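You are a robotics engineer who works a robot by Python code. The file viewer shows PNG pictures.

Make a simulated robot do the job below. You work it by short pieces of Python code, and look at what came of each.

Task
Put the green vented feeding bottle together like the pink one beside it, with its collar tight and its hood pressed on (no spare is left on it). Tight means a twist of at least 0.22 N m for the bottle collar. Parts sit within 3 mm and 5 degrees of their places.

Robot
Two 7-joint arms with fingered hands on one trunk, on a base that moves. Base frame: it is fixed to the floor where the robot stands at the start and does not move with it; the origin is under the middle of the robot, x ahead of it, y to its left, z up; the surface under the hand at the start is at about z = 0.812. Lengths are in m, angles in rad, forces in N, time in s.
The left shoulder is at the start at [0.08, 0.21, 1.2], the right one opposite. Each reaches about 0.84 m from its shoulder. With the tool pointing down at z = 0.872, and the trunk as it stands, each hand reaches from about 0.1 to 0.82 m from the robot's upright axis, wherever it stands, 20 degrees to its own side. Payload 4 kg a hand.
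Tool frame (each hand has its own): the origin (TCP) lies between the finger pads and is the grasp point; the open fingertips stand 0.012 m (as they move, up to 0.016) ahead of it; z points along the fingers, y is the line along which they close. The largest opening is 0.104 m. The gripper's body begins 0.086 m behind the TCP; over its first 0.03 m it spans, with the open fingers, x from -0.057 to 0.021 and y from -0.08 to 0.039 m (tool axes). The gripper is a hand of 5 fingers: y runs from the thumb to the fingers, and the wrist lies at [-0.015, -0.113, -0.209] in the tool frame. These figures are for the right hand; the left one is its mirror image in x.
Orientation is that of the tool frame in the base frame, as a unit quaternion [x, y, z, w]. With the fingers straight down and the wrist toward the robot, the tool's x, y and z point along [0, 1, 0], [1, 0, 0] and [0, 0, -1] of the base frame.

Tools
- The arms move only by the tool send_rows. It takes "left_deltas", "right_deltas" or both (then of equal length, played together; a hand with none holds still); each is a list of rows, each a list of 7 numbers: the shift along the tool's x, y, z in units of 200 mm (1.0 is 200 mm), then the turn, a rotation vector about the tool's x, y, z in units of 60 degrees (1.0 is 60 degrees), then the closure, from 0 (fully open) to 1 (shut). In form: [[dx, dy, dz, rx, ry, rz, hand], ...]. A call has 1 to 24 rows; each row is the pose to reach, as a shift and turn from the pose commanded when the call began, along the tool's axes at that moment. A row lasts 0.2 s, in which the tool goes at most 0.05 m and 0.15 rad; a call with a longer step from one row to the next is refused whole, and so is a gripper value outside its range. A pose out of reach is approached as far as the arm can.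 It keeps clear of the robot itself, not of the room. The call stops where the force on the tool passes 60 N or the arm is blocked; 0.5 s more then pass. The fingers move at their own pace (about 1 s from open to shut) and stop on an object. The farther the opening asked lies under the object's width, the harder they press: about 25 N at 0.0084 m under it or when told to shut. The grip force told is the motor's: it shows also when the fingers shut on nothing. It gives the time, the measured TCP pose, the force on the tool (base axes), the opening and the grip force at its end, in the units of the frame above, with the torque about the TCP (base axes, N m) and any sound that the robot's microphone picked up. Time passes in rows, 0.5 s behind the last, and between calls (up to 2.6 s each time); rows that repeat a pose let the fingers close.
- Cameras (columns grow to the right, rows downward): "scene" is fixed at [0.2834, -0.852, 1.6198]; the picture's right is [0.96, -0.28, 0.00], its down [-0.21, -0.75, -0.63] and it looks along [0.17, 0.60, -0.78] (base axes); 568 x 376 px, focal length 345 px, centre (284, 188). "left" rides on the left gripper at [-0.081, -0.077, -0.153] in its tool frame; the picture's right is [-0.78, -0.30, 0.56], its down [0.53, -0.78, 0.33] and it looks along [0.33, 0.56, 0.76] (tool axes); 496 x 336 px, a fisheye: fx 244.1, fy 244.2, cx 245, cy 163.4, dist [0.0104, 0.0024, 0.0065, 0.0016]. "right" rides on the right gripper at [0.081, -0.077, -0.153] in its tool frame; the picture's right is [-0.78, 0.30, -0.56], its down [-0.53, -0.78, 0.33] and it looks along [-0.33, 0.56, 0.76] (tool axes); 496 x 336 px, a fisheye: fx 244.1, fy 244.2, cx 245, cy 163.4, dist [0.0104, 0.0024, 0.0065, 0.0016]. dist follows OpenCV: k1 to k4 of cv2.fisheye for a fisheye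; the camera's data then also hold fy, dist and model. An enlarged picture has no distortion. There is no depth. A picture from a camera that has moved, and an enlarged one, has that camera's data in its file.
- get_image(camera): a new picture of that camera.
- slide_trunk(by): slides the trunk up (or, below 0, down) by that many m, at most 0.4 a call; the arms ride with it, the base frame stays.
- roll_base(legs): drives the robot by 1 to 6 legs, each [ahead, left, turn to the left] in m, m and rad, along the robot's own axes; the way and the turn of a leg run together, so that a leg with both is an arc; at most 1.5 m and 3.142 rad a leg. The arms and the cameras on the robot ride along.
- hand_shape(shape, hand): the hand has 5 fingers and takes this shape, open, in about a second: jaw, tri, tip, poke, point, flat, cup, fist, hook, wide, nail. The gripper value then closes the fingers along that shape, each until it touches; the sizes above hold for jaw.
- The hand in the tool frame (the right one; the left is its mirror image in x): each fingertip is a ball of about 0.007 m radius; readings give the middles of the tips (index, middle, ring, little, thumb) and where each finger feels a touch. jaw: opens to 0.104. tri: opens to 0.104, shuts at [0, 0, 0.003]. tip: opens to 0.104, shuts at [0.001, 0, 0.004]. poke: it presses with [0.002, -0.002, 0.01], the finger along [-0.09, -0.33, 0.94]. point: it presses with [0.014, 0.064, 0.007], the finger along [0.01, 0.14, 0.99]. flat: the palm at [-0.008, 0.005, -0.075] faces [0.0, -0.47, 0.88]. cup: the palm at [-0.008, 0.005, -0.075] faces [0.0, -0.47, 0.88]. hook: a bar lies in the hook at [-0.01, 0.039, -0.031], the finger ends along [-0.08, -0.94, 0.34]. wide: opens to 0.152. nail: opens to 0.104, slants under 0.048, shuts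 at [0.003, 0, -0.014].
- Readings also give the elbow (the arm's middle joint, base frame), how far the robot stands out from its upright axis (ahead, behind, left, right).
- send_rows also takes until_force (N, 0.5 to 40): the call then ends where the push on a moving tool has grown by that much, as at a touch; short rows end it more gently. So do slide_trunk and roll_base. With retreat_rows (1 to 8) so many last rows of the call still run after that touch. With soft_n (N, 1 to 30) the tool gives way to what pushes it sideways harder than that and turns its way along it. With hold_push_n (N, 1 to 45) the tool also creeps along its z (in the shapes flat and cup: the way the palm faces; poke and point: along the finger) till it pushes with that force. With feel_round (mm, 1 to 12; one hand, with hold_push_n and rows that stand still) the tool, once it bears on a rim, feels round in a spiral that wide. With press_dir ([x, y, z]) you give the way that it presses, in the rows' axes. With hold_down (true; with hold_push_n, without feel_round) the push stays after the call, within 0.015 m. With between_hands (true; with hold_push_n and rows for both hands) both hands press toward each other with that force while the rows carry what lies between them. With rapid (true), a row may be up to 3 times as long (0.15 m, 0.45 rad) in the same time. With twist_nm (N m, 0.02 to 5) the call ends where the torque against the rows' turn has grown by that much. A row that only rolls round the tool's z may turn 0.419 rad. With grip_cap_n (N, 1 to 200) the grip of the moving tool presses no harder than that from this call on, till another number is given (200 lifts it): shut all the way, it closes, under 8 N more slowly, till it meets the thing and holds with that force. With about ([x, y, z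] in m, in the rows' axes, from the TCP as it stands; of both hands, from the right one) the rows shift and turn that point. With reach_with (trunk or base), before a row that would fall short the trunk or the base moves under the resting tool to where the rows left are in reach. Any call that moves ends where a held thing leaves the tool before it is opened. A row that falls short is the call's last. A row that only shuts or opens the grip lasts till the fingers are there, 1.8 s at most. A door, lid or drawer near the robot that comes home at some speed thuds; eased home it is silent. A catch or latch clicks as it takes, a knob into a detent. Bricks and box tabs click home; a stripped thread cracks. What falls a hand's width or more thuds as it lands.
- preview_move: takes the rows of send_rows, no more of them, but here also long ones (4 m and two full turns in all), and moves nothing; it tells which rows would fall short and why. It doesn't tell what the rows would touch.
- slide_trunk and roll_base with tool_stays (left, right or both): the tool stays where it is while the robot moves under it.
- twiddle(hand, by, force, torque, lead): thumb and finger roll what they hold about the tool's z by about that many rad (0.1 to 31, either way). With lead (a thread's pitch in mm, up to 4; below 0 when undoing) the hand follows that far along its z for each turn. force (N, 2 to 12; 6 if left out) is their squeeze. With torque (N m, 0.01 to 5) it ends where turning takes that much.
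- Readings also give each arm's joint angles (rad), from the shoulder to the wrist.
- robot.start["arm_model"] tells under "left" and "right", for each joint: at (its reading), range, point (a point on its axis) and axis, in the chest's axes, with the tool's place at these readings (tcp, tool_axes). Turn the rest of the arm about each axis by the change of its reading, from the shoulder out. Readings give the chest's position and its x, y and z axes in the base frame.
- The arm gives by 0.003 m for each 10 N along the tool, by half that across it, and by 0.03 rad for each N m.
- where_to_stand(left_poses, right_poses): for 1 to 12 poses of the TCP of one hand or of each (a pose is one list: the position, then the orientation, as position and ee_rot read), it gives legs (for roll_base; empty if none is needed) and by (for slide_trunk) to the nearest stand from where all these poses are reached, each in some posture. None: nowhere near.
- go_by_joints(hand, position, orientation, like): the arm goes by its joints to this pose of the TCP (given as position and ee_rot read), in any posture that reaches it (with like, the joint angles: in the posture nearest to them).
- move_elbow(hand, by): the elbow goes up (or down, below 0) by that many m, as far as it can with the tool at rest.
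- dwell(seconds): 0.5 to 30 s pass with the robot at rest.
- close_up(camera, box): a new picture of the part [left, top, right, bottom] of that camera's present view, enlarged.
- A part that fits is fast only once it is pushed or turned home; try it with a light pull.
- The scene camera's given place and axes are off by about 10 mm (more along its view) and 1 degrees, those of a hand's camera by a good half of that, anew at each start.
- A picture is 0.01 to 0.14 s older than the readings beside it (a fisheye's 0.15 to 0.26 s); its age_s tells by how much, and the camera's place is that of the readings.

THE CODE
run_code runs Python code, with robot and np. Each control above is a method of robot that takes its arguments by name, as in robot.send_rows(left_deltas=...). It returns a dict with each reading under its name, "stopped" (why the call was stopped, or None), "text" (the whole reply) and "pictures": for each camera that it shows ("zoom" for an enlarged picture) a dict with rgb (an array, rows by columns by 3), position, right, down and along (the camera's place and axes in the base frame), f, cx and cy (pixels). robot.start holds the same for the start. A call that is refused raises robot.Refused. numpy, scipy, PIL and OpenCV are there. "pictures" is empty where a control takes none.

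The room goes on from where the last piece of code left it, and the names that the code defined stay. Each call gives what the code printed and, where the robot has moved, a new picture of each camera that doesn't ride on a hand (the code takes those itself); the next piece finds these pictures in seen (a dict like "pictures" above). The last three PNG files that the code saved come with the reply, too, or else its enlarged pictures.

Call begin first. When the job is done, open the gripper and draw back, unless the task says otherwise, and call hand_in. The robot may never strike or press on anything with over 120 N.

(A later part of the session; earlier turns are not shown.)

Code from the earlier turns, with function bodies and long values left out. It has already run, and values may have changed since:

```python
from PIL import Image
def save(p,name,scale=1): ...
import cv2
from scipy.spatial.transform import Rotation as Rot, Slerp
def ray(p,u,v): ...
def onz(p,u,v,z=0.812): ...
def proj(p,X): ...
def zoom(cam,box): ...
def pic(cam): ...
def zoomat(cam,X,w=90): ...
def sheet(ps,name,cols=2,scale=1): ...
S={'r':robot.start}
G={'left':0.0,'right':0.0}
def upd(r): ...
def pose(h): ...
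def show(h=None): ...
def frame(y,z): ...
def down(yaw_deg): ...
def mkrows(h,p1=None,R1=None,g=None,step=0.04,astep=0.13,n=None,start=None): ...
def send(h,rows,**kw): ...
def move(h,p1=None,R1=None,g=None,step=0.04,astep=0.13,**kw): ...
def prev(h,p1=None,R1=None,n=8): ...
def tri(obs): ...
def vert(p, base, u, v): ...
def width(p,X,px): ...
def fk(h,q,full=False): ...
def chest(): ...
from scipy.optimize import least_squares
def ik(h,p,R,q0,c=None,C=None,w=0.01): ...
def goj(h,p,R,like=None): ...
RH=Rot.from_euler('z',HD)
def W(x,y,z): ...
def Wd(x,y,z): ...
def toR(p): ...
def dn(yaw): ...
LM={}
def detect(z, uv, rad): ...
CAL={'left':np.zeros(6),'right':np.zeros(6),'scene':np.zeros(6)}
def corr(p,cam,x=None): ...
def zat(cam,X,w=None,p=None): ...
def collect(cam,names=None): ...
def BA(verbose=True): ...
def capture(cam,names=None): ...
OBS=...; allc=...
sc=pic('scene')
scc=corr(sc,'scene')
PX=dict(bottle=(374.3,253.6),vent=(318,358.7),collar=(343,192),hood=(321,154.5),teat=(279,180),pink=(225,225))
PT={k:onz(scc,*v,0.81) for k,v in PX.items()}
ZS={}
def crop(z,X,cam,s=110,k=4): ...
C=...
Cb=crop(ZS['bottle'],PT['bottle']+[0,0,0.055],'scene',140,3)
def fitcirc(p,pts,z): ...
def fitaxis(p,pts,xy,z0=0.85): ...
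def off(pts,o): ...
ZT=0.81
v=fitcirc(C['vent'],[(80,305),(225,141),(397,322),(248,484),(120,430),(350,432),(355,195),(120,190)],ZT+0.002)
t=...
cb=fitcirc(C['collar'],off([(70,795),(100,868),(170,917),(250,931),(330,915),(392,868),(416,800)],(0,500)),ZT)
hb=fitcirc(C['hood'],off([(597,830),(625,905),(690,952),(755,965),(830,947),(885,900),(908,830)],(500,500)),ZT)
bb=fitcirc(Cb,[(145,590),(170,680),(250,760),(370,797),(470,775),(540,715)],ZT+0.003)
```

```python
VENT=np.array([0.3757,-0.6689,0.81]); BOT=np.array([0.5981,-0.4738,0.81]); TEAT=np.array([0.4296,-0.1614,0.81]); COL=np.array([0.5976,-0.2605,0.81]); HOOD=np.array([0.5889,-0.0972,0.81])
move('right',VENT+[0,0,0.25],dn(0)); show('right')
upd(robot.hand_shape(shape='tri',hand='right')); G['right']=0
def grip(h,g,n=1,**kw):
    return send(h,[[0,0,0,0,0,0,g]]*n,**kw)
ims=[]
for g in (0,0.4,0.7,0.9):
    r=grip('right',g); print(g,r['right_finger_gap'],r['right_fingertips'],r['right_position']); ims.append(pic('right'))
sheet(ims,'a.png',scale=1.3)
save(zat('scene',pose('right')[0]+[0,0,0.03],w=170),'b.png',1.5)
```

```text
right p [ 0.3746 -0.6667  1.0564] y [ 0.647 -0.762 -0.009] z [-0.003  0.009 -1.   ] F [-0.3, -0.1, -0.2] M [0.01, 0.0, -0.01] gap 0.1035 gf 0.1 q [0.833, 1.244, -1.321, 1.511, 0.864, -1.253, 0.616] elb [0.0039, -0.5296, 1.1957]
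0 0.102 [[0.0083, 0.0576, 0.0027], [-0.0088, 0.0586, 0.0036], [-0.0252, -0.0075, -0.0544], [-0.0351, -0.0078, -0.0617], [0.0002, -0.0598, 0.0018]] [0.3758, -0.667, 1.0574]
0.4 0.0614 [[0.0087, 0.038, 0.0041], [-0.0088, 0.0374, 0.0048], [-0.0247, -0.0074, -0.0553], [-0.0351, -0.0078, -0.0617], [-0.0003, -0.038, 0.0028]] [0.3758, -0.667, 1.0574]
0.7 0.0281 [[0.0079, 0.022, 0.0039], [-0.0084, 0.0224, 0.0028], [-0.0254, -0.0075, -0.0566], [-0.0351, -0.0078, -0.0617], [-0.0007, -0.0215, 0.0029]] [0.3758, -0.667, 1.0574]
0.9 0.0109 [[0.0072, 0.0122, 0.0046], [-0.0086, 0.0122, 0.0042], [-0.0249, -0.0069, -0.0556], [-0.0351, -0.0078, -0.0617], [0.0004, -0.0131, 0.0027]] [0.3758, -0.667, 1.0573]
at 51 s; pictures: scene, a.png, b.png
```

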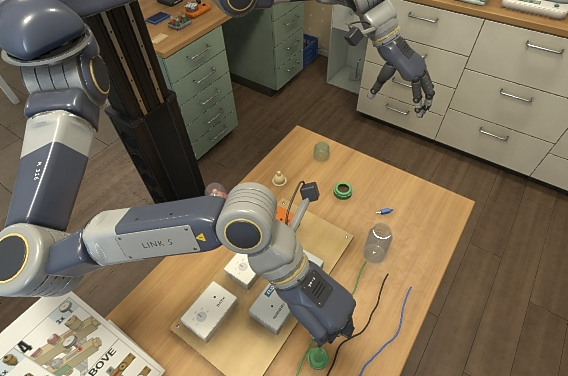

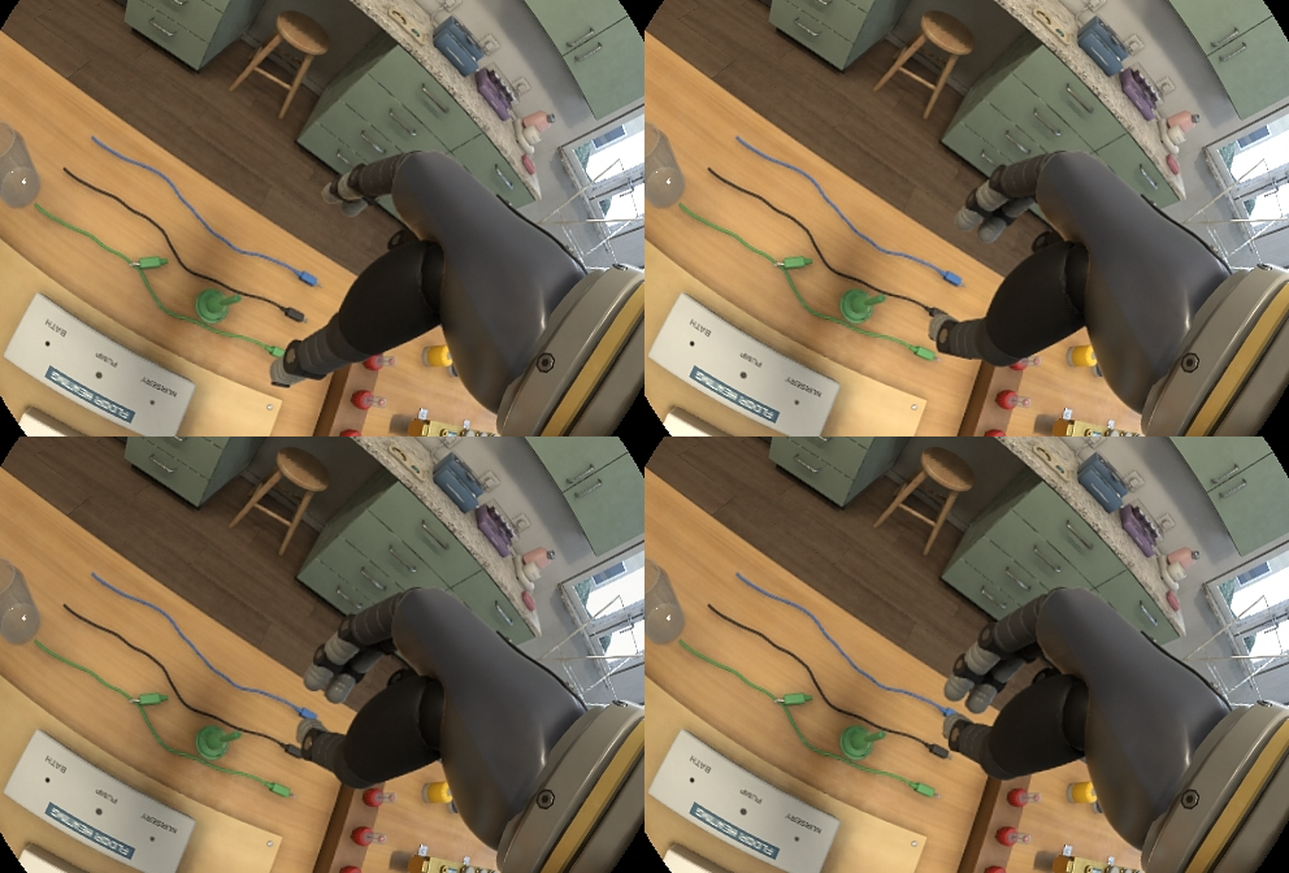

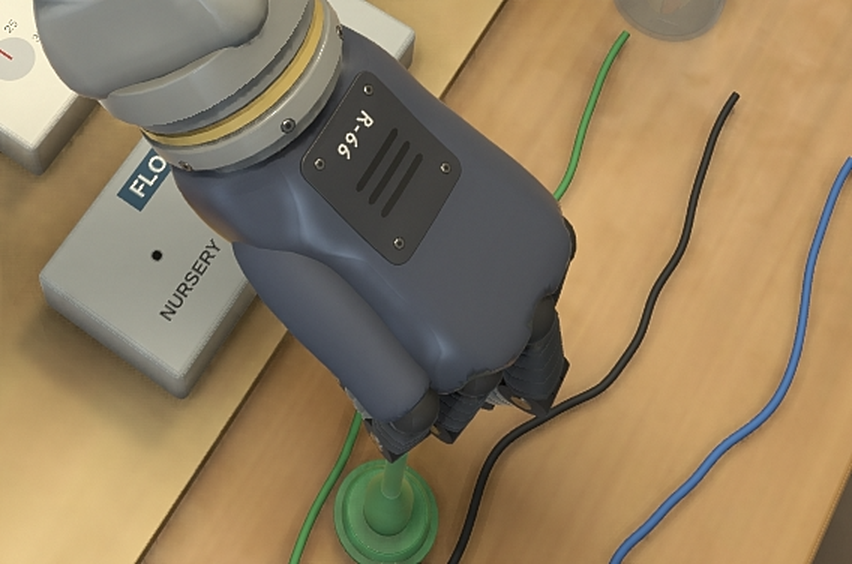

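```python
def circ(c,r,n=(0,0,1),N=72):
    n=np.array(n,float); n/=np.linalg.norm(n); a=np.cross(n,[1,0,0] if abs(n[0])<0.9 else [0,1,0]); a/=np.linalg.norm(a); b=np.cross(n,a)
    t=np.linspace(0,2*np.pi,N,endpoint=False); return np.array(c)+r*(np.outer(np.cos(t),a)+np.outer(np.sin(t),b))
def draw(q,items,k=1):
    img=np.ascontiguousarray(q['rgb']).astype(np.uint8).copy()
    if k!=1: img=cv2.resize(img,None,fx=k,fy=k,interpolation=cv2.INTER_CUBIC)
    for P,col in items:
        P=np.atleast_2d(P); uv=proj(q,P)*k-0.5
        for u,v in uv:
            if abs(u)<1e4 and abs(v)<1e4:
                if len(P)<8: cv2.drawMarker(img,(int(round(u)),int(round(v))),col,cv2.MARKER_CROSS,11,1)
                else: cv2.circle(img,(int(round(u*16)),int(round(v*16))),14,col,-1,cv2.LINE_AA,4)
    return img
def tips(h):
    p,R=pose(h); return p+R.apply(np.array(S['r'][h+'_fingertips']))
def cz(cam,X,w=None): 
    z=zat(cam,X,w); return None if z is None else corr(z,cam)
def settle(t=0.5): return upd(robot.dwell(seconds=t))
RED=(255,0,0); BLU=(0,0,255); YEL=(255,255,0)
grip('right',0.6)
move('right',VENT+[0,0,0.125],dn(0),step=0.025); settle(); show('right')
q=cz('right',VENT+[0,0,0.08],140)
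img=draw(q,[(circ(VENT+[0,0,0.002],0.0225),RED),(circ(VENT+[0,0,0.102],0.004,N=20),RED),(tips('right')[[0,1,4]],YEL)],2)
Image.fromarray(img).save('a.png')
```

```text
right p [ 0.3763 -0.6698  0.9379] y [ 0.646 -0.763  0.003] z [ 0.003 -0.001 -1.   ] F [0.0, 0.0, -1.4] M [0.0, 0.02, 0.02] gap 0.0399 gf 0.2 q [0.845, 1.023, -1.471, 1.382, 0.656, -1.0, 0.616] elb [0.0011, -0.4994, 1.14]
at 54 s; pictures: scene, a.png
```

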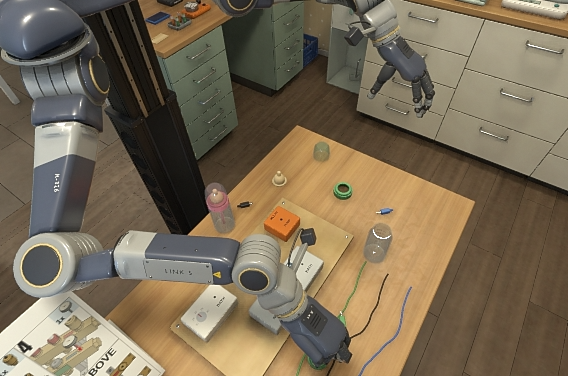

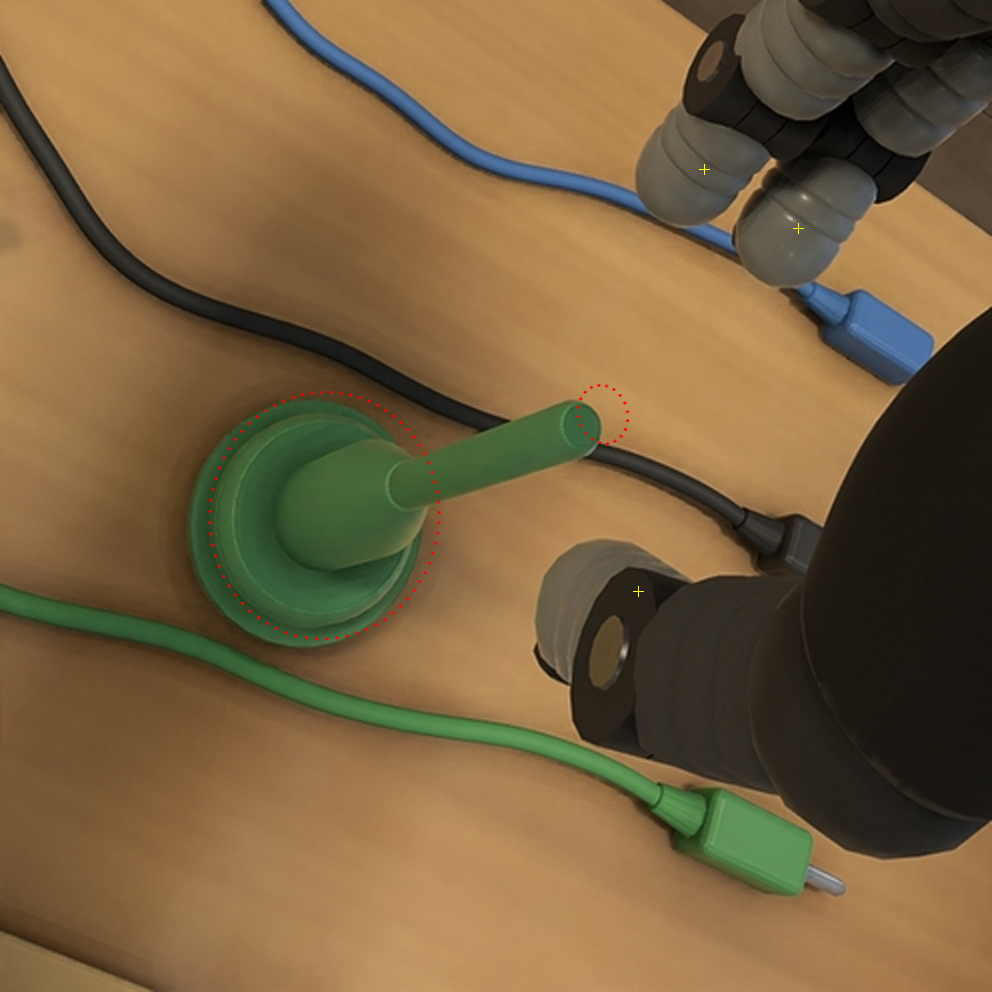

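```python
FIX=[]  # (cam, raw meta, uv, X, sigma)
def meta(z): return {a:b for a,b in z.items() if a!='rgb'}
zr=zat('right',VENT+[0,0,0.08],140); T=tips('right')
print(zr['f'],zr['cx'],zr['cy'],q['cx'],q['cy'])
for i,uv in ((0,(687,177)),(1,(787,236)),(4,(600,600))):
    FIX.append(('right',meta(zr),np.array(uv)/2,T[i],0.0004 if i<2 else 0.0015))
LM['vent']=VENT+[0,0,0.002]; LM['venttip']=VENT+[0,0,0.103]
OBS.append(('right','vent',meta(zr),np.array([306,522])/2)); OBS.append(('right','venttip',meta(zr),np.array([582,429])/2))
zs=ZS['vent']; qv=C['vent']; qs=corr(zs,'scene')
OBS.append(('scene','vent',meta(zs),proj(qs,VENT+[0,0,0.002])[0])); OBS.append(('scene','venttip',meta(zs),proj(qs,VENT+[0,0,0.1031])[0]))
def BA(verbose=True):
    names=[k for k in LM if sum(o[1]==k for o in OBS)>=2]; cams=['left','right','scene']
    obs=[o for o in OBS if o[1] in names]
    views={}
    for o in obs:
        if o[0]!='scene': views.setdefault((o[0],)+tuple(np.round(o[2]['position'],4)),len(views))
    nv=len(views); n0=18+3*len(names)
    x0=np.r_[np.concatenate([CAL[c] for c in cams]),np.concatenate([LM[k] for k in names]),np.zeros(6*nv)]
    pri=np.r_[[0.006]*3,[0.01]*3,[0.006]*3,[0.01]*3,[0.03]*3,[0.04]*3]; pv=np.tile([0.0007]*3+[0.003]*3,nv)
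    vi=[views.get((o[0],)+tuple(np.round(o[2]['position'],4))) for o in obs]
    def pre(z,uv):
        M=np.stack([z['right'],z['down'],z['along']],1); d=np.array([(uv[0]-z['cx'])/z['f'],(uv[1]-z['cy'])/z['f'],1]); return np.array(z['position']),M,d/np.linalg.norm(d)
    A=[pre(o[2],o[3]) for o in obs]+[pre(o[1],o[2]) for o in FIX]
    Pz=np.array([a[0] for a in A]); Mz=np.array([a[1] for a in A]); Dz=np.array([a[2] for a in A])
    ci=np.array([cams.index(o[0]) for o in obs+FIX]); sig=np.array([0.0004]*len(obs)+[o[4] for o in FIX])
    vj=np.array([nv if v is None else v for v in vi]+[nv]*len(FIX)); lj=np.array([names.index(o[1]) for o in obs]); FX=np.array([o[3] for o in FIX]).reshape(-1,3)
    def f(x):
        c=x[:18].reshape(3,6)[ci]+np.r_[x[n0:],np.zeros(6)].reshape(-1,6)[vj]
        X=np.r_[x[18:n0].reshape(-1,3)[lj],FX]
        o=Pz+np.einsum('nij,nj->ni',Mz,c[:,:3]); d=np.einsum('nij,nj->ni',Mz,Rot.from_rotvec(c[:,3:]).apply(Dz))
        return np.r_[(np.cross(d,X-o)/sig[:,None]).ravel(),x[:18]/pri,x[n0:]/pv]
    s=least_squares(f,x0,loss='soft_l1',f_scale=2,x_scale=0.01)
    for i,c in enumerate(cams): CAL[c]=s.x[6*i:6*i+6]
    for j,k in enumerate(names): LM[k]=s.x[18+3*j:21+3*j]
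    res=np.linalg.norm(s.fun[:3*len(A)].reshape(-1,3),axis=1)*sig*1000
    if verbose:
        for c in cams: print(c,CAL[c][:3]*1000,np.degrees(CAL[c][3:]))
        for k in names: print(k,LM[k],toR(LM[k])[:2],' '.join(f'{o[0][0]}{r:.1f}' for o,r in zip(obs,res) if o[1]==k))
        print('fix',res[len(obs):])
        if verbose>1: print(np.round(s.x[n0:].reshape(-1,6)*1000,1))
BA(2)
```

```text
751.5 344.4 43.2 344.4 43.2
left [-6.4285 -0.214   2.4946] [ 0.3986  0.4294 -0.4821]
right [ 2.7816 -1.7295 -1.7957] [0.2927 0.0985 0.5535]
scene [-11.6848 -14.0972  13.7614] [ 0.2057 -1.3614  0.9478]
relay [ 0.3894 -0.3299  0.8532] [ 0.3522 -0.0056] r0.1 s0.0 l0.1 l0.2 l0.5 l0.3 l0.2
nurs [ 0.2987 -0.3989  0.8537] [ 0.3465 -0.1195] r0.2 r0.4 r0.1 r0.2 r0.5 r0.1 r0.1 r0.2 s0.1 l0.1 l0.2 l0.3 l0.2
fb [ 0.4031 -0.4697  0.8535] [ 0.4679 -0.0852] r0.2 r0.3 r0.1 r0.1 r0.6 r0.1 r0.1 r0.1 s0.1 l0.2 l0.1 l0.3 l0.2 l0.1
fp [ 0.3551 -0.5089  0.8539] [ 0.467  -0.1471] r0.1 r0.0 r0.1 r0.0 r0.4 r0.2 r0.1 r0.1 r0.1 s0.1 l0.1 l0.2 l0.2 l0.1 l0.1
fn [ 0.3071 -0.5481  0.8542] [ 0.466  -0.2091] r0.2 r0.2 r0.3 r0.2 r0.2 r0.2 r0.0 s0.1 l0.2 l0.2 l0.1 l0.2 l0.1
sFL [ 0.5459 -0.411   0.8173] [0.515  0.0619] r0.2 r0.1 r0.2 r0.2 r0.0 r0.1 r0.2 s0.1 l0.2 l0.0 l0.4 l0.2 l0.2
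sFR [ 0.221  -0.6758  0.8195] [ 0.5082 -0.3572] r0.4 r0.2 r0.3 r0.6 r0.2 r0.1 l0.7 l0.7
bath [ 0.1866 -0.4906  0.8542] [ 0.3445 -0.2642] r0.1 r0.1 s0.0
sNR [ 0.0918 -0.518   0.8186] [ 0.3043 -0.3544] r0.0 r0.0
sNL [ 0.4163 -0.2525  0.8168] [0.3102 0.0648] s0.0 l0.1 l0.1 l0.2 l0.2
vent [ 0.3754 -0.6681  0.8071] [ 0.6018 -0.2341] r0.0 s0.0
venttip [ 0.3753 -0.6681  0.9114] [ 0.6018 -0.2343] r0.0 s0.0
fix [0.298  0.3729 2.1771]
[[ -0.   -0.1   0.9   0.    2.7   2.5]
 [  0.2   0.1  -0.9  -0.7  -2.   -5.4]
 [ -0.4  -0.5  -0.3   0.6  -1.5   1.8]
 [  0.3  -0.1  -0.1  -1.1   3.9   3.7]
 [ -0.3   0.3   0.2  -3.9  -0.6   0.2]
 [ -0.3   0.4  -0.3   2.5  -8.  -14.8]
 [  0.   -0.1  -0.    0.1   0.1  -0.2]
 [  0.3  -0.2   0.4   1.4   2.9   1.8]
 [  0.1  -0.   -0.    1.2  -0.    1.9]
 [  0.3   0.    0.5   1.7  -0.7   1.5]
 [  0.4   0.    0.2   1.6   1.3   1.6]
 [  0.3  -1.2   0.1 -14.2  -4.4 -25.5]
 [ -1.6   1.   -0.8   4.2   2.2   1.4]
 [  0.    0.   -0.1  -0.5   1.6   0.8]
 [ -0.   -0.    0.    0.1  -0.   -0. ]]
at 54 s; pictures: 230_zoom.png
```

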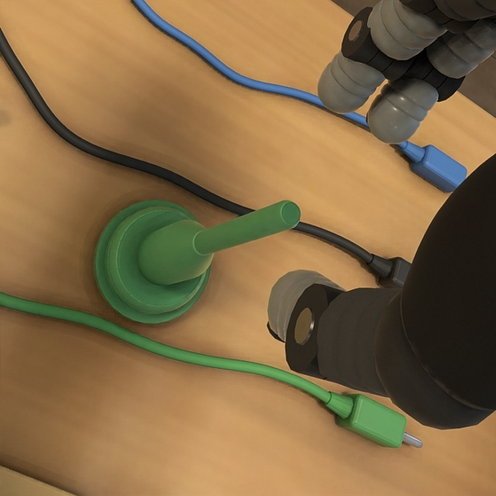

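```python
VENT=np.array([0.3754,-0.6681,0.805])
grip('right',0.7)
move('right',[0.3754,-0.6681,0.883],dn(0),step=0.012,until_force=4); settle(); show('right')
q=cz('right',VENT+[0,0,0.06],140)
i1=draw(q,[(circ(VENT+[0,0,0.002],0.0225),RED),(tips('right')[[0,1,4]],YEL)],1)
r=send('right',[[0,0,0,0,0,0,0.82],[0,0,0,0,0,0,0.88],[0,0,0,0,0,0,1.0],[0,0,0,0,0,0,1.0]],grip_cap_n=7); print(r['text'])
settle()
q=cz('right',VENT+[0,0,0.06],140)
i2=draw(q,[(circ(VENT+[0,0,0.002],0.0225),RED),(tips('right')[[0,1,4]],YEL)],1)
sheet([i1,i2],'a.png',scale=1.5)
```

```text
right p [ 0.3759 -0.6701  0.8828] y [ 0.646 -0.763  0.003] z [ 0.003 -0.001 -1.   ] F [-0.1, 0.1, 0.8] M [0.01, 0.05, 0.05] gap 0.0316 gf 0.1 q [0.827, 0.934, -1.513, 1.265, 0.586, -0.869, 0.613] elb [0.0059, -0.4901, 1.1225]
time: 60.8
left_position: [0.6815, -0.2809, 1.1202]
left_ee_rot: [0.939, 0.344, -0.001, 0.003]
left_ft_force: [0.2, -0.2, -0.3]
left_mean force: [-0.16, -0.07, 0.02]
left_moment: [-0.04, 0.0, -0.01]
left_finger_gap: 0.1034
left_finger_force: 0.1
left_shape: jaw
left_fingertips: [[-0.0069, 0.0585, 0.0026], [0.0114, 0.0594, 0.004], [0.0279, 0.0607, -0.0004], [0.0425, 0.057, -0.0189], [0.0003, -0.0597, 0.0023]]
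left_joint angles: [1.093, 1.384, -1.316, 1.922, 1.025, -1.398, 0.766]
left_elbow: [0.6638, 0.1003, 1.2399]
right_position: [0.3758, -0.6703, 0.8827]
right_ee_rot: [0.939, 0.344, 0.001, 0.001]
right_ft_force: [-0.3, 0.1, -0.1]
right_mean force: [-0.06, -0.08, 0.08]
right_moment: [-0.01, 0.01, 0.02]
right_finger_gap: 0.002
right_finger_force: 7.1
right_shape: tri
right_fingertips: [[0.0086, 0.0041, 0.0034], [-0.0087, 0.0056, 0.0028], [-0.0253, -0.0072, -0.0577], [-0.0361, -0.0082, -0.0653], [0.0009, -0.0078, 0.0019]]
right_touch: [[0.0029, 0.0023, 0.0039], [-0.0042, 0.0042, 0.0028], -, -, [-0.0003, -0.0008, 0.0025]]
right_joint angles: [0.827, 0.934, -1.513, 1.265, 0.586, -0.869, 0.613]
right_elbow: [0.0059, -0.4901, 1.1225]
right joints allow a turn about the tool's z of: [1.92, -1.571]
trunk travel left (down, up): [-0.675, 0.165]
robot x, y, heading: [0.1669, -0.0569, -0.871]
stands out: [0.653, 0.27, 0.554, 0.476]
chest position: [0.172, -0.0569, 1.3003]
chest axes: [[0.6431, -0.7658, -0.0027], [0.7658, 0.6431, -0.0002], [0.0019, -0.002, 1.0]]
at 61 s; pictures: scene, a.png
```

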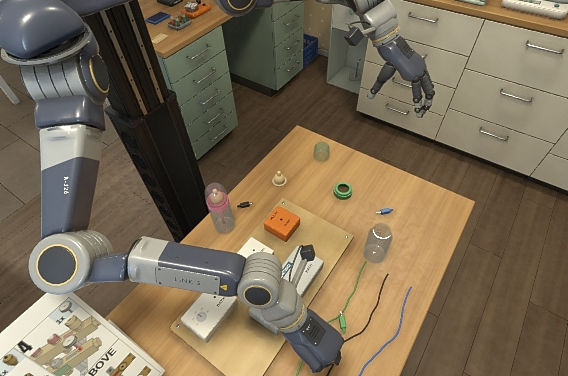

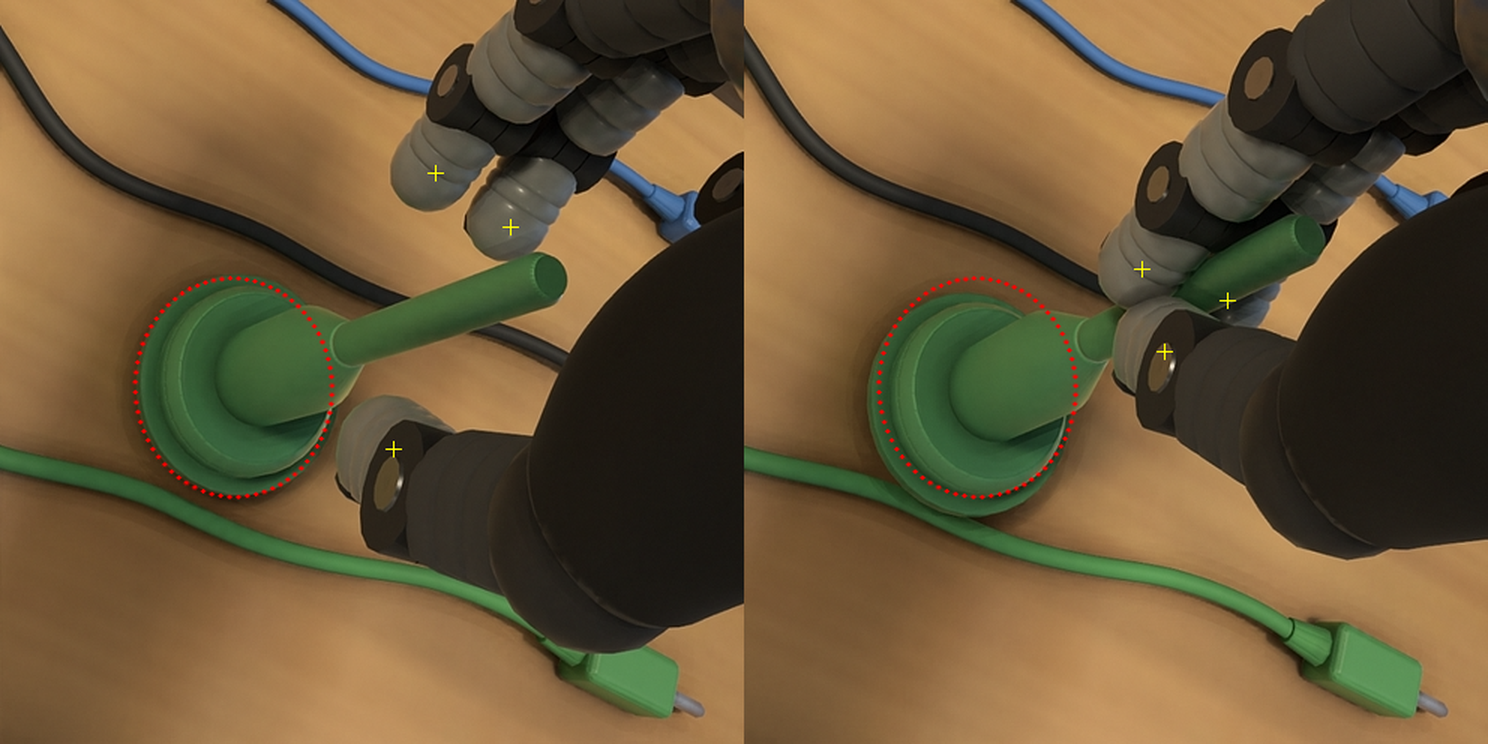

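```python
p,R=pose('right')
move('right',p+[0,0,0.03],step=0.008); 
move('right',p+[0,0,0.14],step=0.025); settle(); show('right'); print(S['r']['right_touch'])
p,R=pose('right')
q=cz('right',p+[0,0,-0.02],140)
sheet([q,pic('right')],'a.png',scale=1.5)
```

```text
right p [ 0.3757 -0.6706  1.0214] y [ 0.646 -0.763  0.003] z [ 0.003 -0.001 -1.   ] F [-0.8, 0.5, 0.5] M [0.01, 0.0, -0.01] gap 0.0 gf 7.3 q [0.84, 1.162, -1.361, 1.482, 0.784, -1.176, 0.604] elb [0.001, -0.5205, 1.1791]
[[0.0031, 0.0037, 0.0042], [-0.0051, 0.004, 0.0036], None, None, [0.0001, 0.0003, 0.0031]]
at 65 s; pictures: scene, a.png
```

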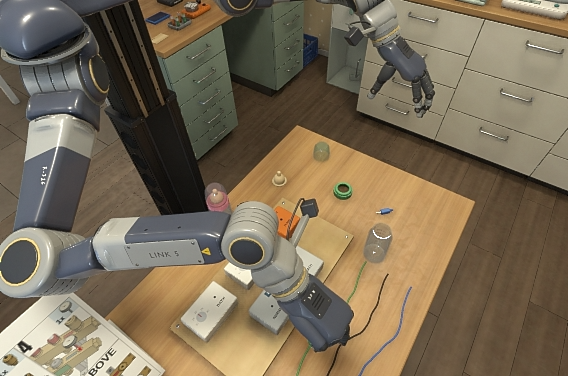

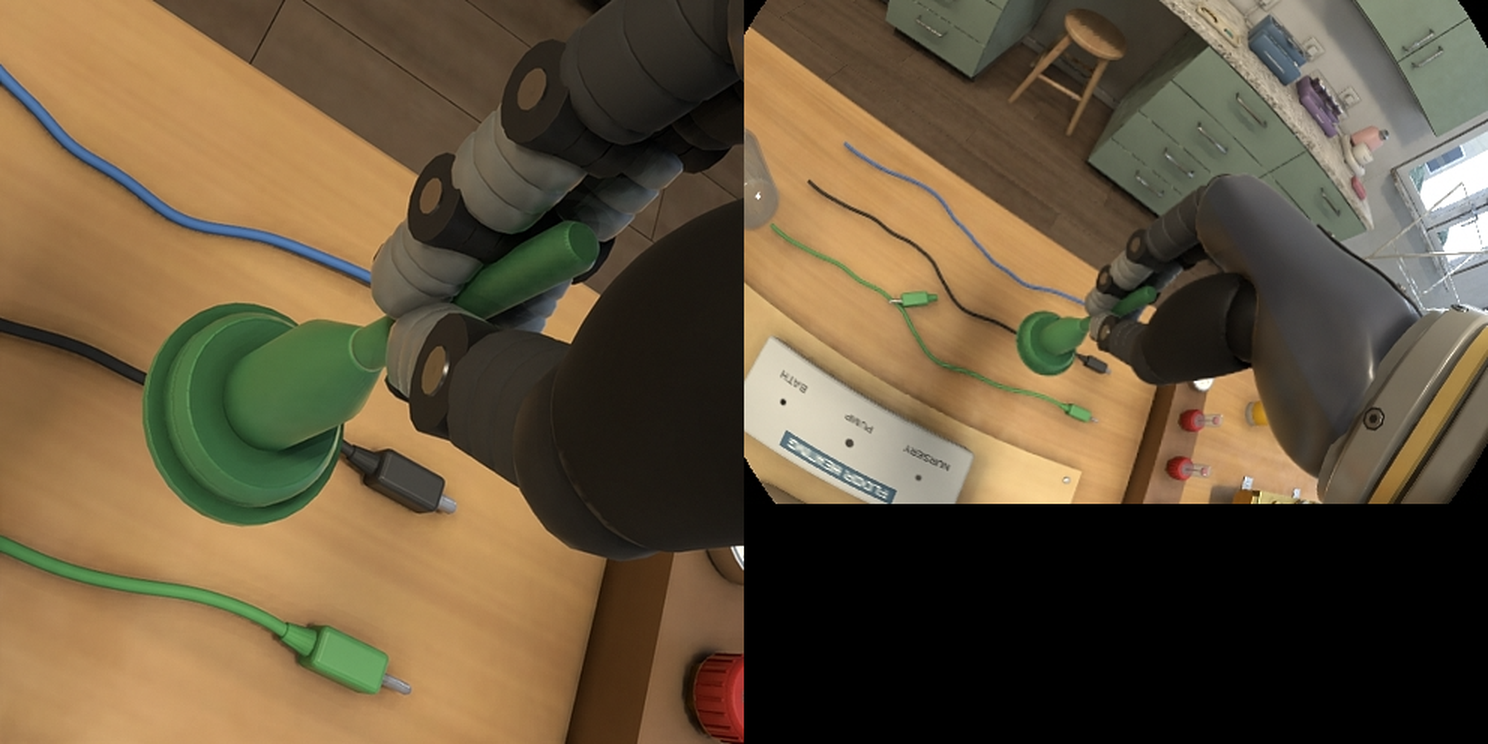

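```python
RR=frame(Wd(1,0,0),Wd(0,1,0)); RL=frame(Wd(1,0,0),Wd(0,-1,0))
print(prev('right',W(0.50,-0.10,1.03),RR,n=16))
print(prev('left',W(0.50,0.08,1.03),RL,n=16))
for h,P,R in (('right',W(0.50,-0.10,1.03),RR),('left',W(0.50,-0.02,1.03),RL)):
    q_,e,el,mg=ik(h,P,R,S['r'][h+'_joint angles']); print(h,q_,e,toR(el),mg)
```

```text
every row is in reach
right fingertips at the last pose, as now bent (base frame): [[0.419, -0.503, 1.041], [0.42, -0.505, 1.024], [0.36, -0.543, 1.008], [0.356, -0.545, 0.996], [0.411, -0.497, 1.034]]
every row is in reach
left fingertips at the last pose, as now bent (base frame): [[0.584, -0.434, 1.036], [0.584, -0.435, 1.019], [0.588, -0.434, 1.002], [0.601, -0.419, 0.987], [0.51, -0.344, 1.03]]
right [ 1.1181  0.2253 -0.9682  1.4059  1.776  -1.095  -0.0394] 0.0002620929732953703 [ 0.0897 -0.2621  1.0059] 0.7494283128985664
left [ 0.9094  0.188  -1.1623  1.467   1.7746 -0.6827 -0.0434] 0.00047670237683427626 [0.0958 0.2648 1.0036] 0.9581096948424551
at 65 s; pictures: scene
```

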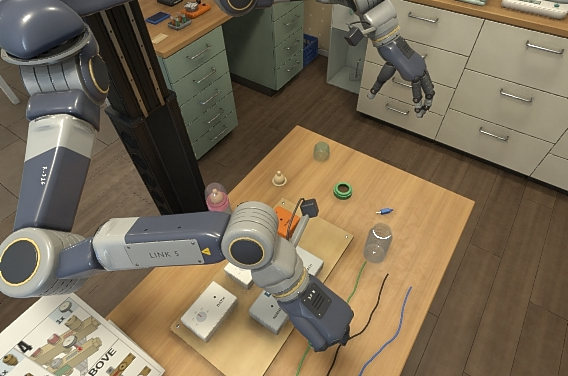

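```python
move('left',W(0.50,0.22,1.11),RL); upd(robot.hand_shape(shape='tri',hand='left')); G['left']=0
grip('left',0.38); settle(); show()
pl=pic('left'); save(pl,'a.png',2)
p,R=pose('left'); zl=zat('left',p,140); Tl=tips('left')
Image.fromarray(draw(corr(zl,'left'),[(Tl[[0,1,4]],YEL)],2)).save('b.png')
```

```text
left p [ 0.6558 -0.297   1.111 ] y [ 0.649 -0.761 -0.002] z [-0.761 -0.649 -0.008] F [-0.4, -0.1, 0.5] M [0.01, 0.0, -0.02] gap 0.0637 gf 0.0 q [1.349, 0.541, -1.073, 1.452, 1.983, -1.194, 0.152] elb [0.5029, 0.1002, 1.0371]
right p [ 0.3756 -0.6706  1.0214] y [ 0.646 -0.763  0.003] z [ 0.003 -0.001 -1.   ] F [0.7, 0.3, -0.3] M [-0.01, -0.01, 0.0] gap 0.0 gf 6.7 q [0.838, 1.162, -1.361, 1.48, 0.784, -1.176, 0.604] elb [0.0038, -0.5181, 1.1753]
at 71 s; pictures: scene, a.png, b.png
```

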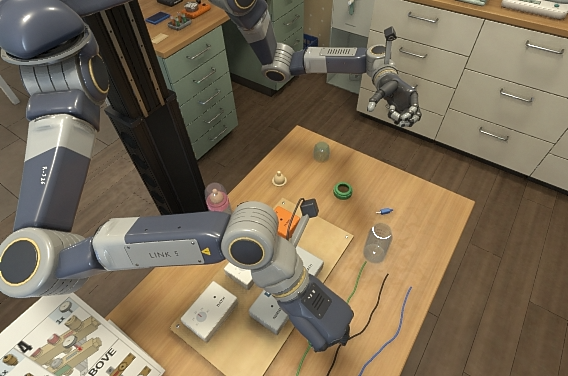

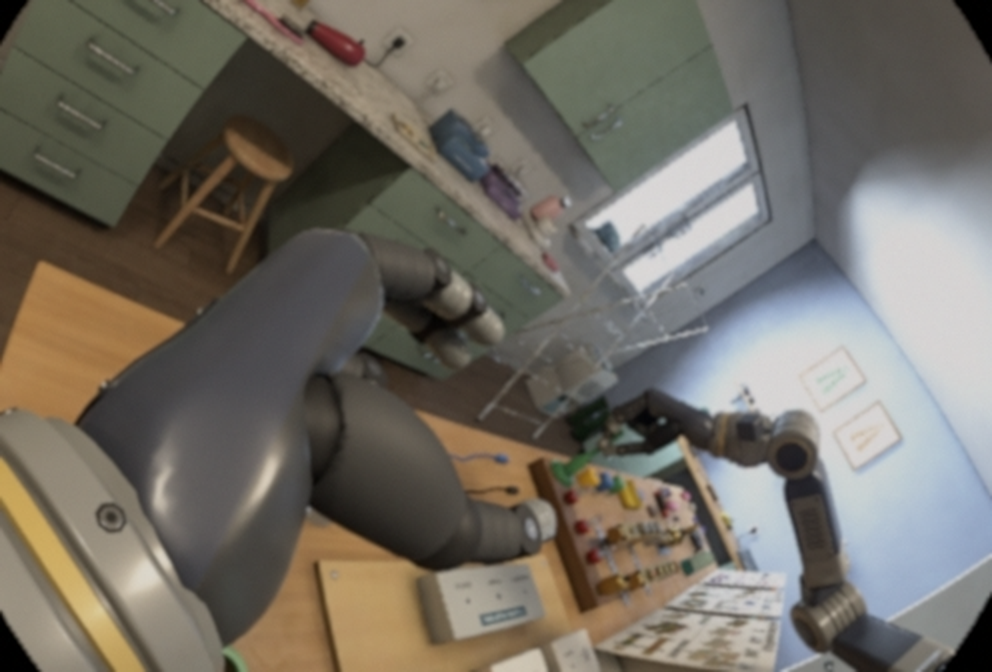

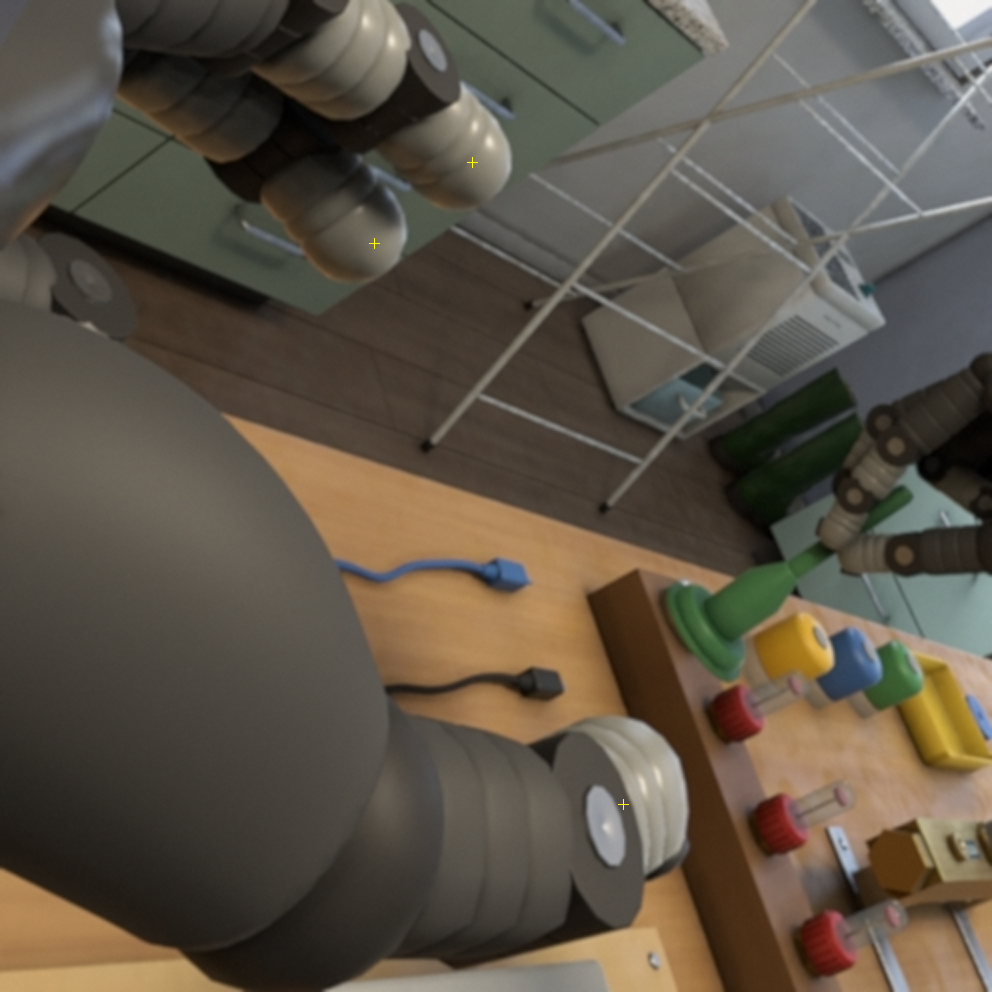

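```python
for i,uv in ((0,(461,158)),(1,(354,229)),(4,(620,790))):
    FIX.append(('left',meta(zl),np.array(uv)/2,Tl[i],0.0006 if i<2 else 0.0015))
BA(False); print(CAL)
plc=corr(pl,'left'); n=np.cross(ray(plc,785/2,573/2),ray(plc,779/2,670/2))
scc=corr(pic('scene'),'scene'); d=ray(scc,60,281.3); t=((plc['position']-scc['position'])@n)/(d@n); print('board corner',toR(scc['position']+t*d))
move('right',W(0.54,-0.16,1.11),dn(0),step=0.025)
move('right',W(0.50,-0.06,1.11),RR,step=0.02,astep=0.08); settle(); show('right'); print(S['r']['right_touch'],toR(S['r']['right_elbow']))
p,R=pose('right'); Fc=p+R.apply([0,0,0.075])
a=cz('right',p+R.apply([0,0,0.02]),140); b=cz('left',Fc,70); c=cz('scene',p+R.apply([0,0,0.03]),110)
sheet([a,b,c],'a.png')
```

```text
{'left': array([-0.0046,  0.0007,  0.0032,  0.0064,  0.0073, -0.0114]), 'right': array([ 0.0027, -0.0014, -0.0005,  0.0056,  0.0019,  0.0068]), 'scene': array([-0.0107, -0.0147,  0.0147,  0.001 , -0.0259,  0.015 ])}
board corner [ 0.2075 -0.4326  1.0851]
right p [ 0.4442 -0.4763  1.1098] y [ 0.643 -0.765 -0.005] z [ 0.765  0.643 -0.004] F [0.1, 0.2, 0.7] M [-0.03, -0.01, 0.01] gap 0.0 gf 4.4 q [1.103, 0.279, -1.087, 1.677, 1.641, -0.922, 0.295] elb [0.0161, -0.3117, 1.0109]
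[[0.0045, 0.0028, 0.0021], [-0.0041, 0.0033, 0.0037], None, None, [0.0016, 0.0001, 0.0027]] [ 0.0978 -0.2795  1.0109]
at 77 s; pictures: scene, a.png
```

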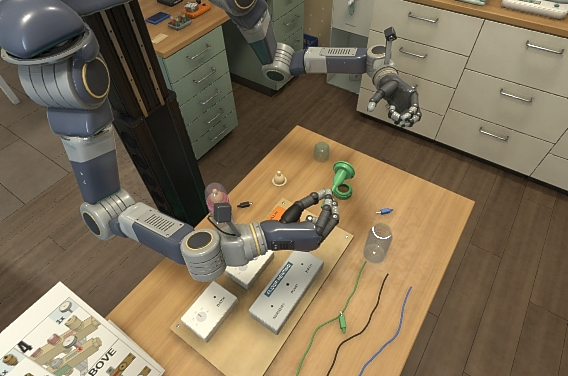

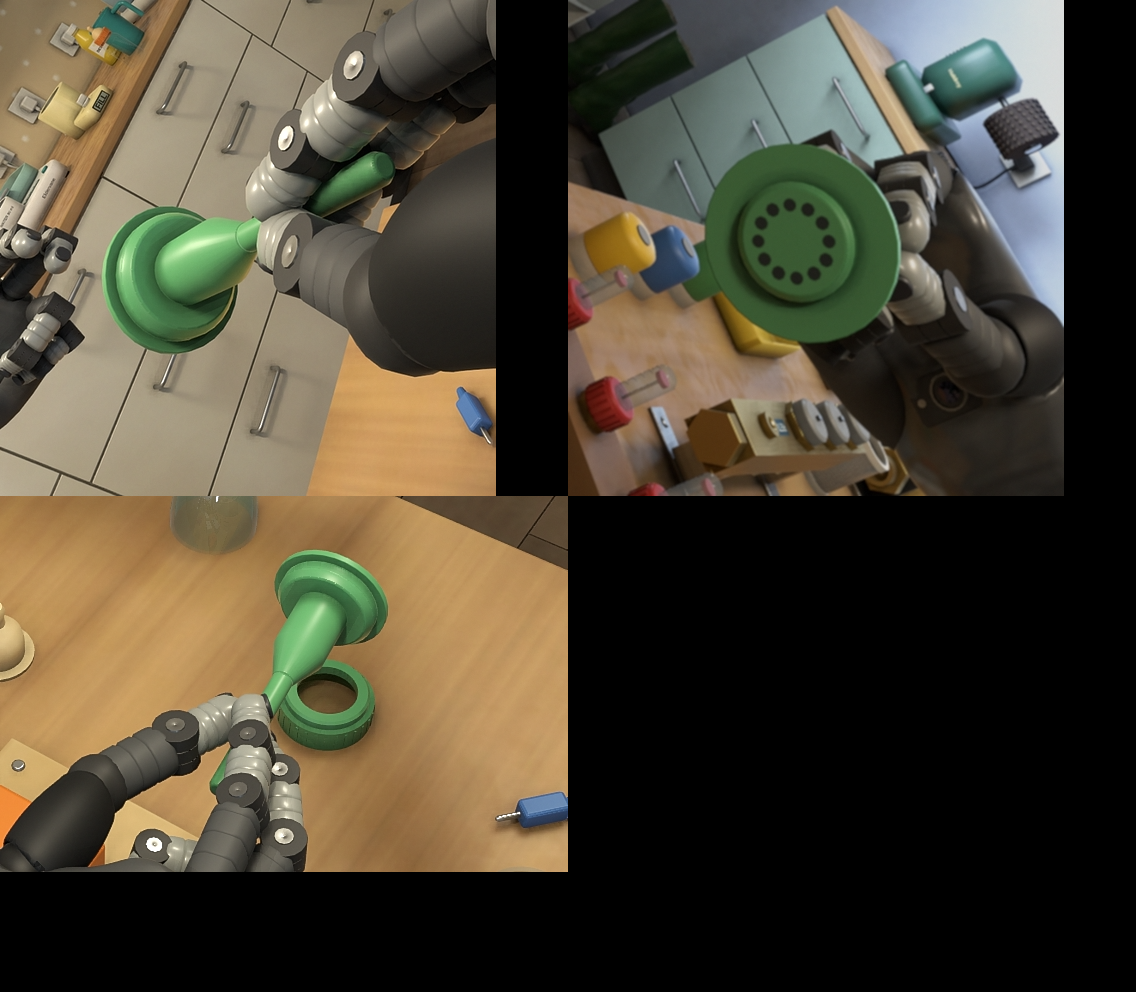

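```python
def fit3d(views,c0,n0,r0,fixr=False,axispts=()):
    n0=np.array(n0,float); n0/=np.linalg.norm(n0); e1=np.cross(n0,[0.3,0.5,0.81]); e1/=np.linalg.norm(e1); e2=np.cross(n0,e1)
    def un(x): n=n0+x[3]*e1+x[4]*e2; return x[:3],n/np.linalg.norm(n),(r0 if fixr else x[5])
    def f(x):
        c,n,r=un(x); P=circ(c,r,n,360); out=[]
        for q,pts in views:
            o=q['position']; D=P-o
            for u,v in pts:
                d=ray(q,u,v); E=D-np.outer(D@d,d); k=np.argmin((E**2).sum(1))
                t=E[(k+1)%360]-E[k-1]; t/=np.linalg.norm(t); out.append(E[k]@np.cross(d,t))
        for q,(u,v) in axispts:
            d=ray(q,u,v); m=np.cross(d,n); m/=np.linalg.norm(m); out.append((c-q['position'])@m)
        out.append((x[5]-r0)*0.01); return np.array(out)
    s=least_squares(f,np.r_[c0,0,0,r0],x_scale=[.001]*3+[.05]*2+[.001],diff_step=None)
    c,n,r=un(s.x); return c,n,r,s.fun*1000
va=[(103,280),(120,233),(160,207),(205,215),(236,300),(215,338),(170,353),(125,330)]
vb=off([(705,240),(730,168),(790,144),(860,170),(901,245),(875,318),(815,342),(745,315)],(568,0))
vc=off([(275,585),(283,560),(312,550),(350,560),(378,585),(387,612),(372,640)],(0,496))
Fc,Fn,Fr,res=fit3d([(a,va),(b,vb),(c,vc)],Fc,R.apply([0,0,1]),0.0225,axispts=[(a,(381,168)),(c,(217,788-496)),(c,(286,678-496)),(a,(247,237))])
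print(toR(Fc),RH.inv().apply(Fn),Fr,res, R.inv().apply(Fc-p))
it=[(circ(Fc,Fr,Fn),RED),(Fc-np.outer([0,0.044,0.102],Fn),YEL)]
sheet([draw(x,it) for x in (a,b,c)],'a.png')
```

```text
[0.4954 0.0178 1.1078] [-0.077   0.9966 -0.0279] 0.023051097461380836 [-2.1563 -3.4545 -1.4705  1.4143  2.514   2.3326  0.5956 -1.3296  1.4408 -0.0117 -0.7316 -1.2612 -1.3027  0.2072  1.8556  2.679  -0.0407  1.8811
  2.3626  2.2398  1.4093 -0.1202 -1.7048  0.6686 -0.3926 -0.5134  1.0232  0.0055] [-0.0017 -0.0041  0.0758]
at 77 s; pictures: a.png
```

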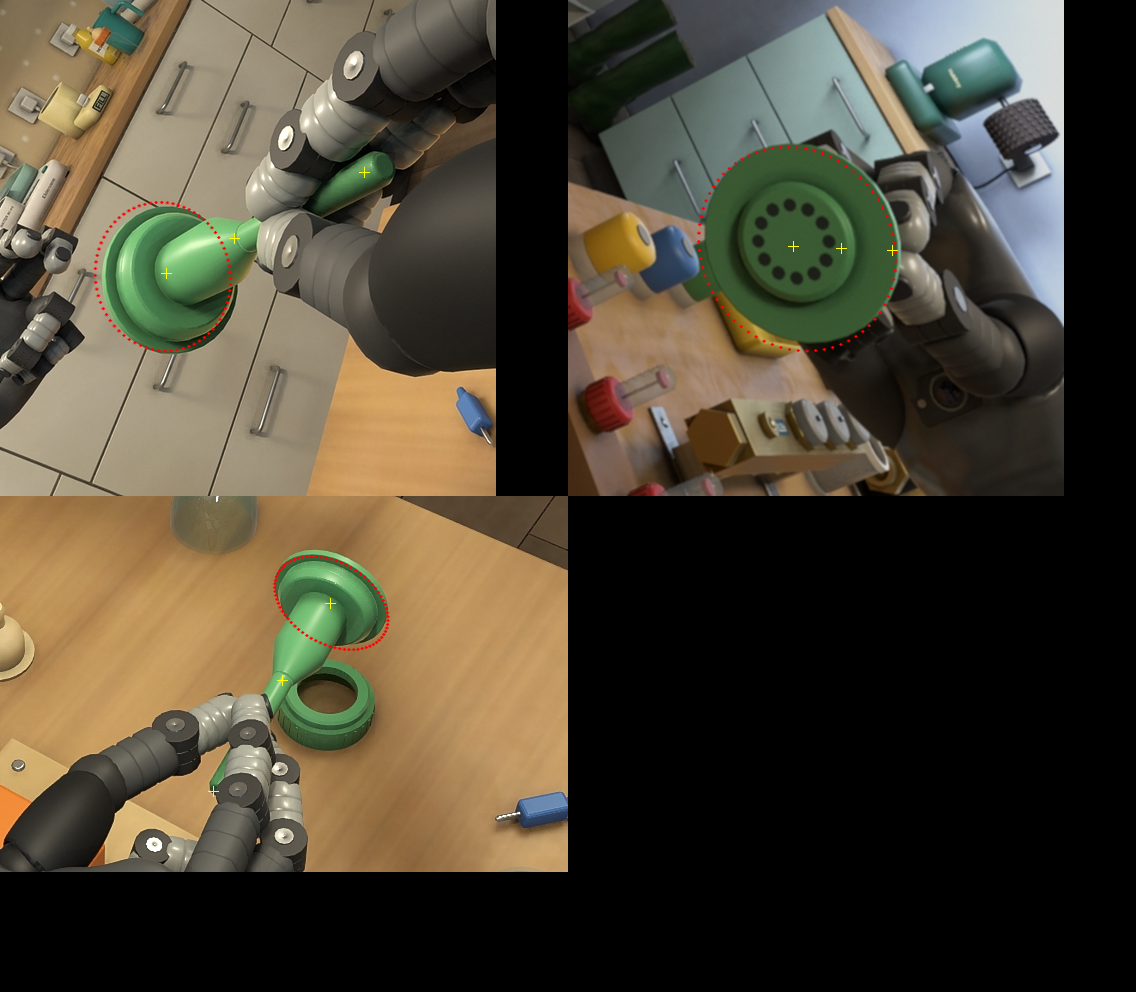

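```python
RL2=frame(Wd(1,0,0),-Fn)
move('left',Fc+Fn*0.08,RL2,step=0.03)
move('left',Fc+Fn*0.022,RL2,step=0.015); settle(); show()
def views3(X,wl=110,wr=110,ws=94):
    return cz('right',X,wr),cz('left',X,wl),cz('scene',X,ws)
a,b,c=views3(Fc+Fn*0.005)
it=[(circ(Fc,0.0225,Fn),RED),(tips('left')[[0,1,4]],YEL)]
sheet([draw(a,it,2),draw(b,it,2)],'a.png'); Image.fromarray(draw(c,it,2)).save('b.png')
```

```text
left p [ 0.5166 -0.4106  1.1066] y [ 0.702 -0.712 -0.004] z [-0.712 -0.701  0.032] F [0.3, -1.5, -0.5] M [-0.01, -0.02, -0.01] gap 0.0637 gf 0.0 q [1.279, 0.201, -1.333, 1.737, 1.583, -0.771, 0.3] elb [0.4224, 0.0602, 1.0059]
right p [ 0.4434 -0.4778  1.1092] y [ 0.644 -0.765 -0.005] z [ 0.765  0.644 -0.003] F [0.6, 0.2, -0.3] M [-0.01, -0.02, -0.06] gap 0.0 gf 4.6 q [1.103, 0.279, -1.087, 1.676, 1.641, -0.922, 0.295] elb [0.0161, -0.3117, 1.0109]
at 80 s; pictures: scene, a.png, b.png
```

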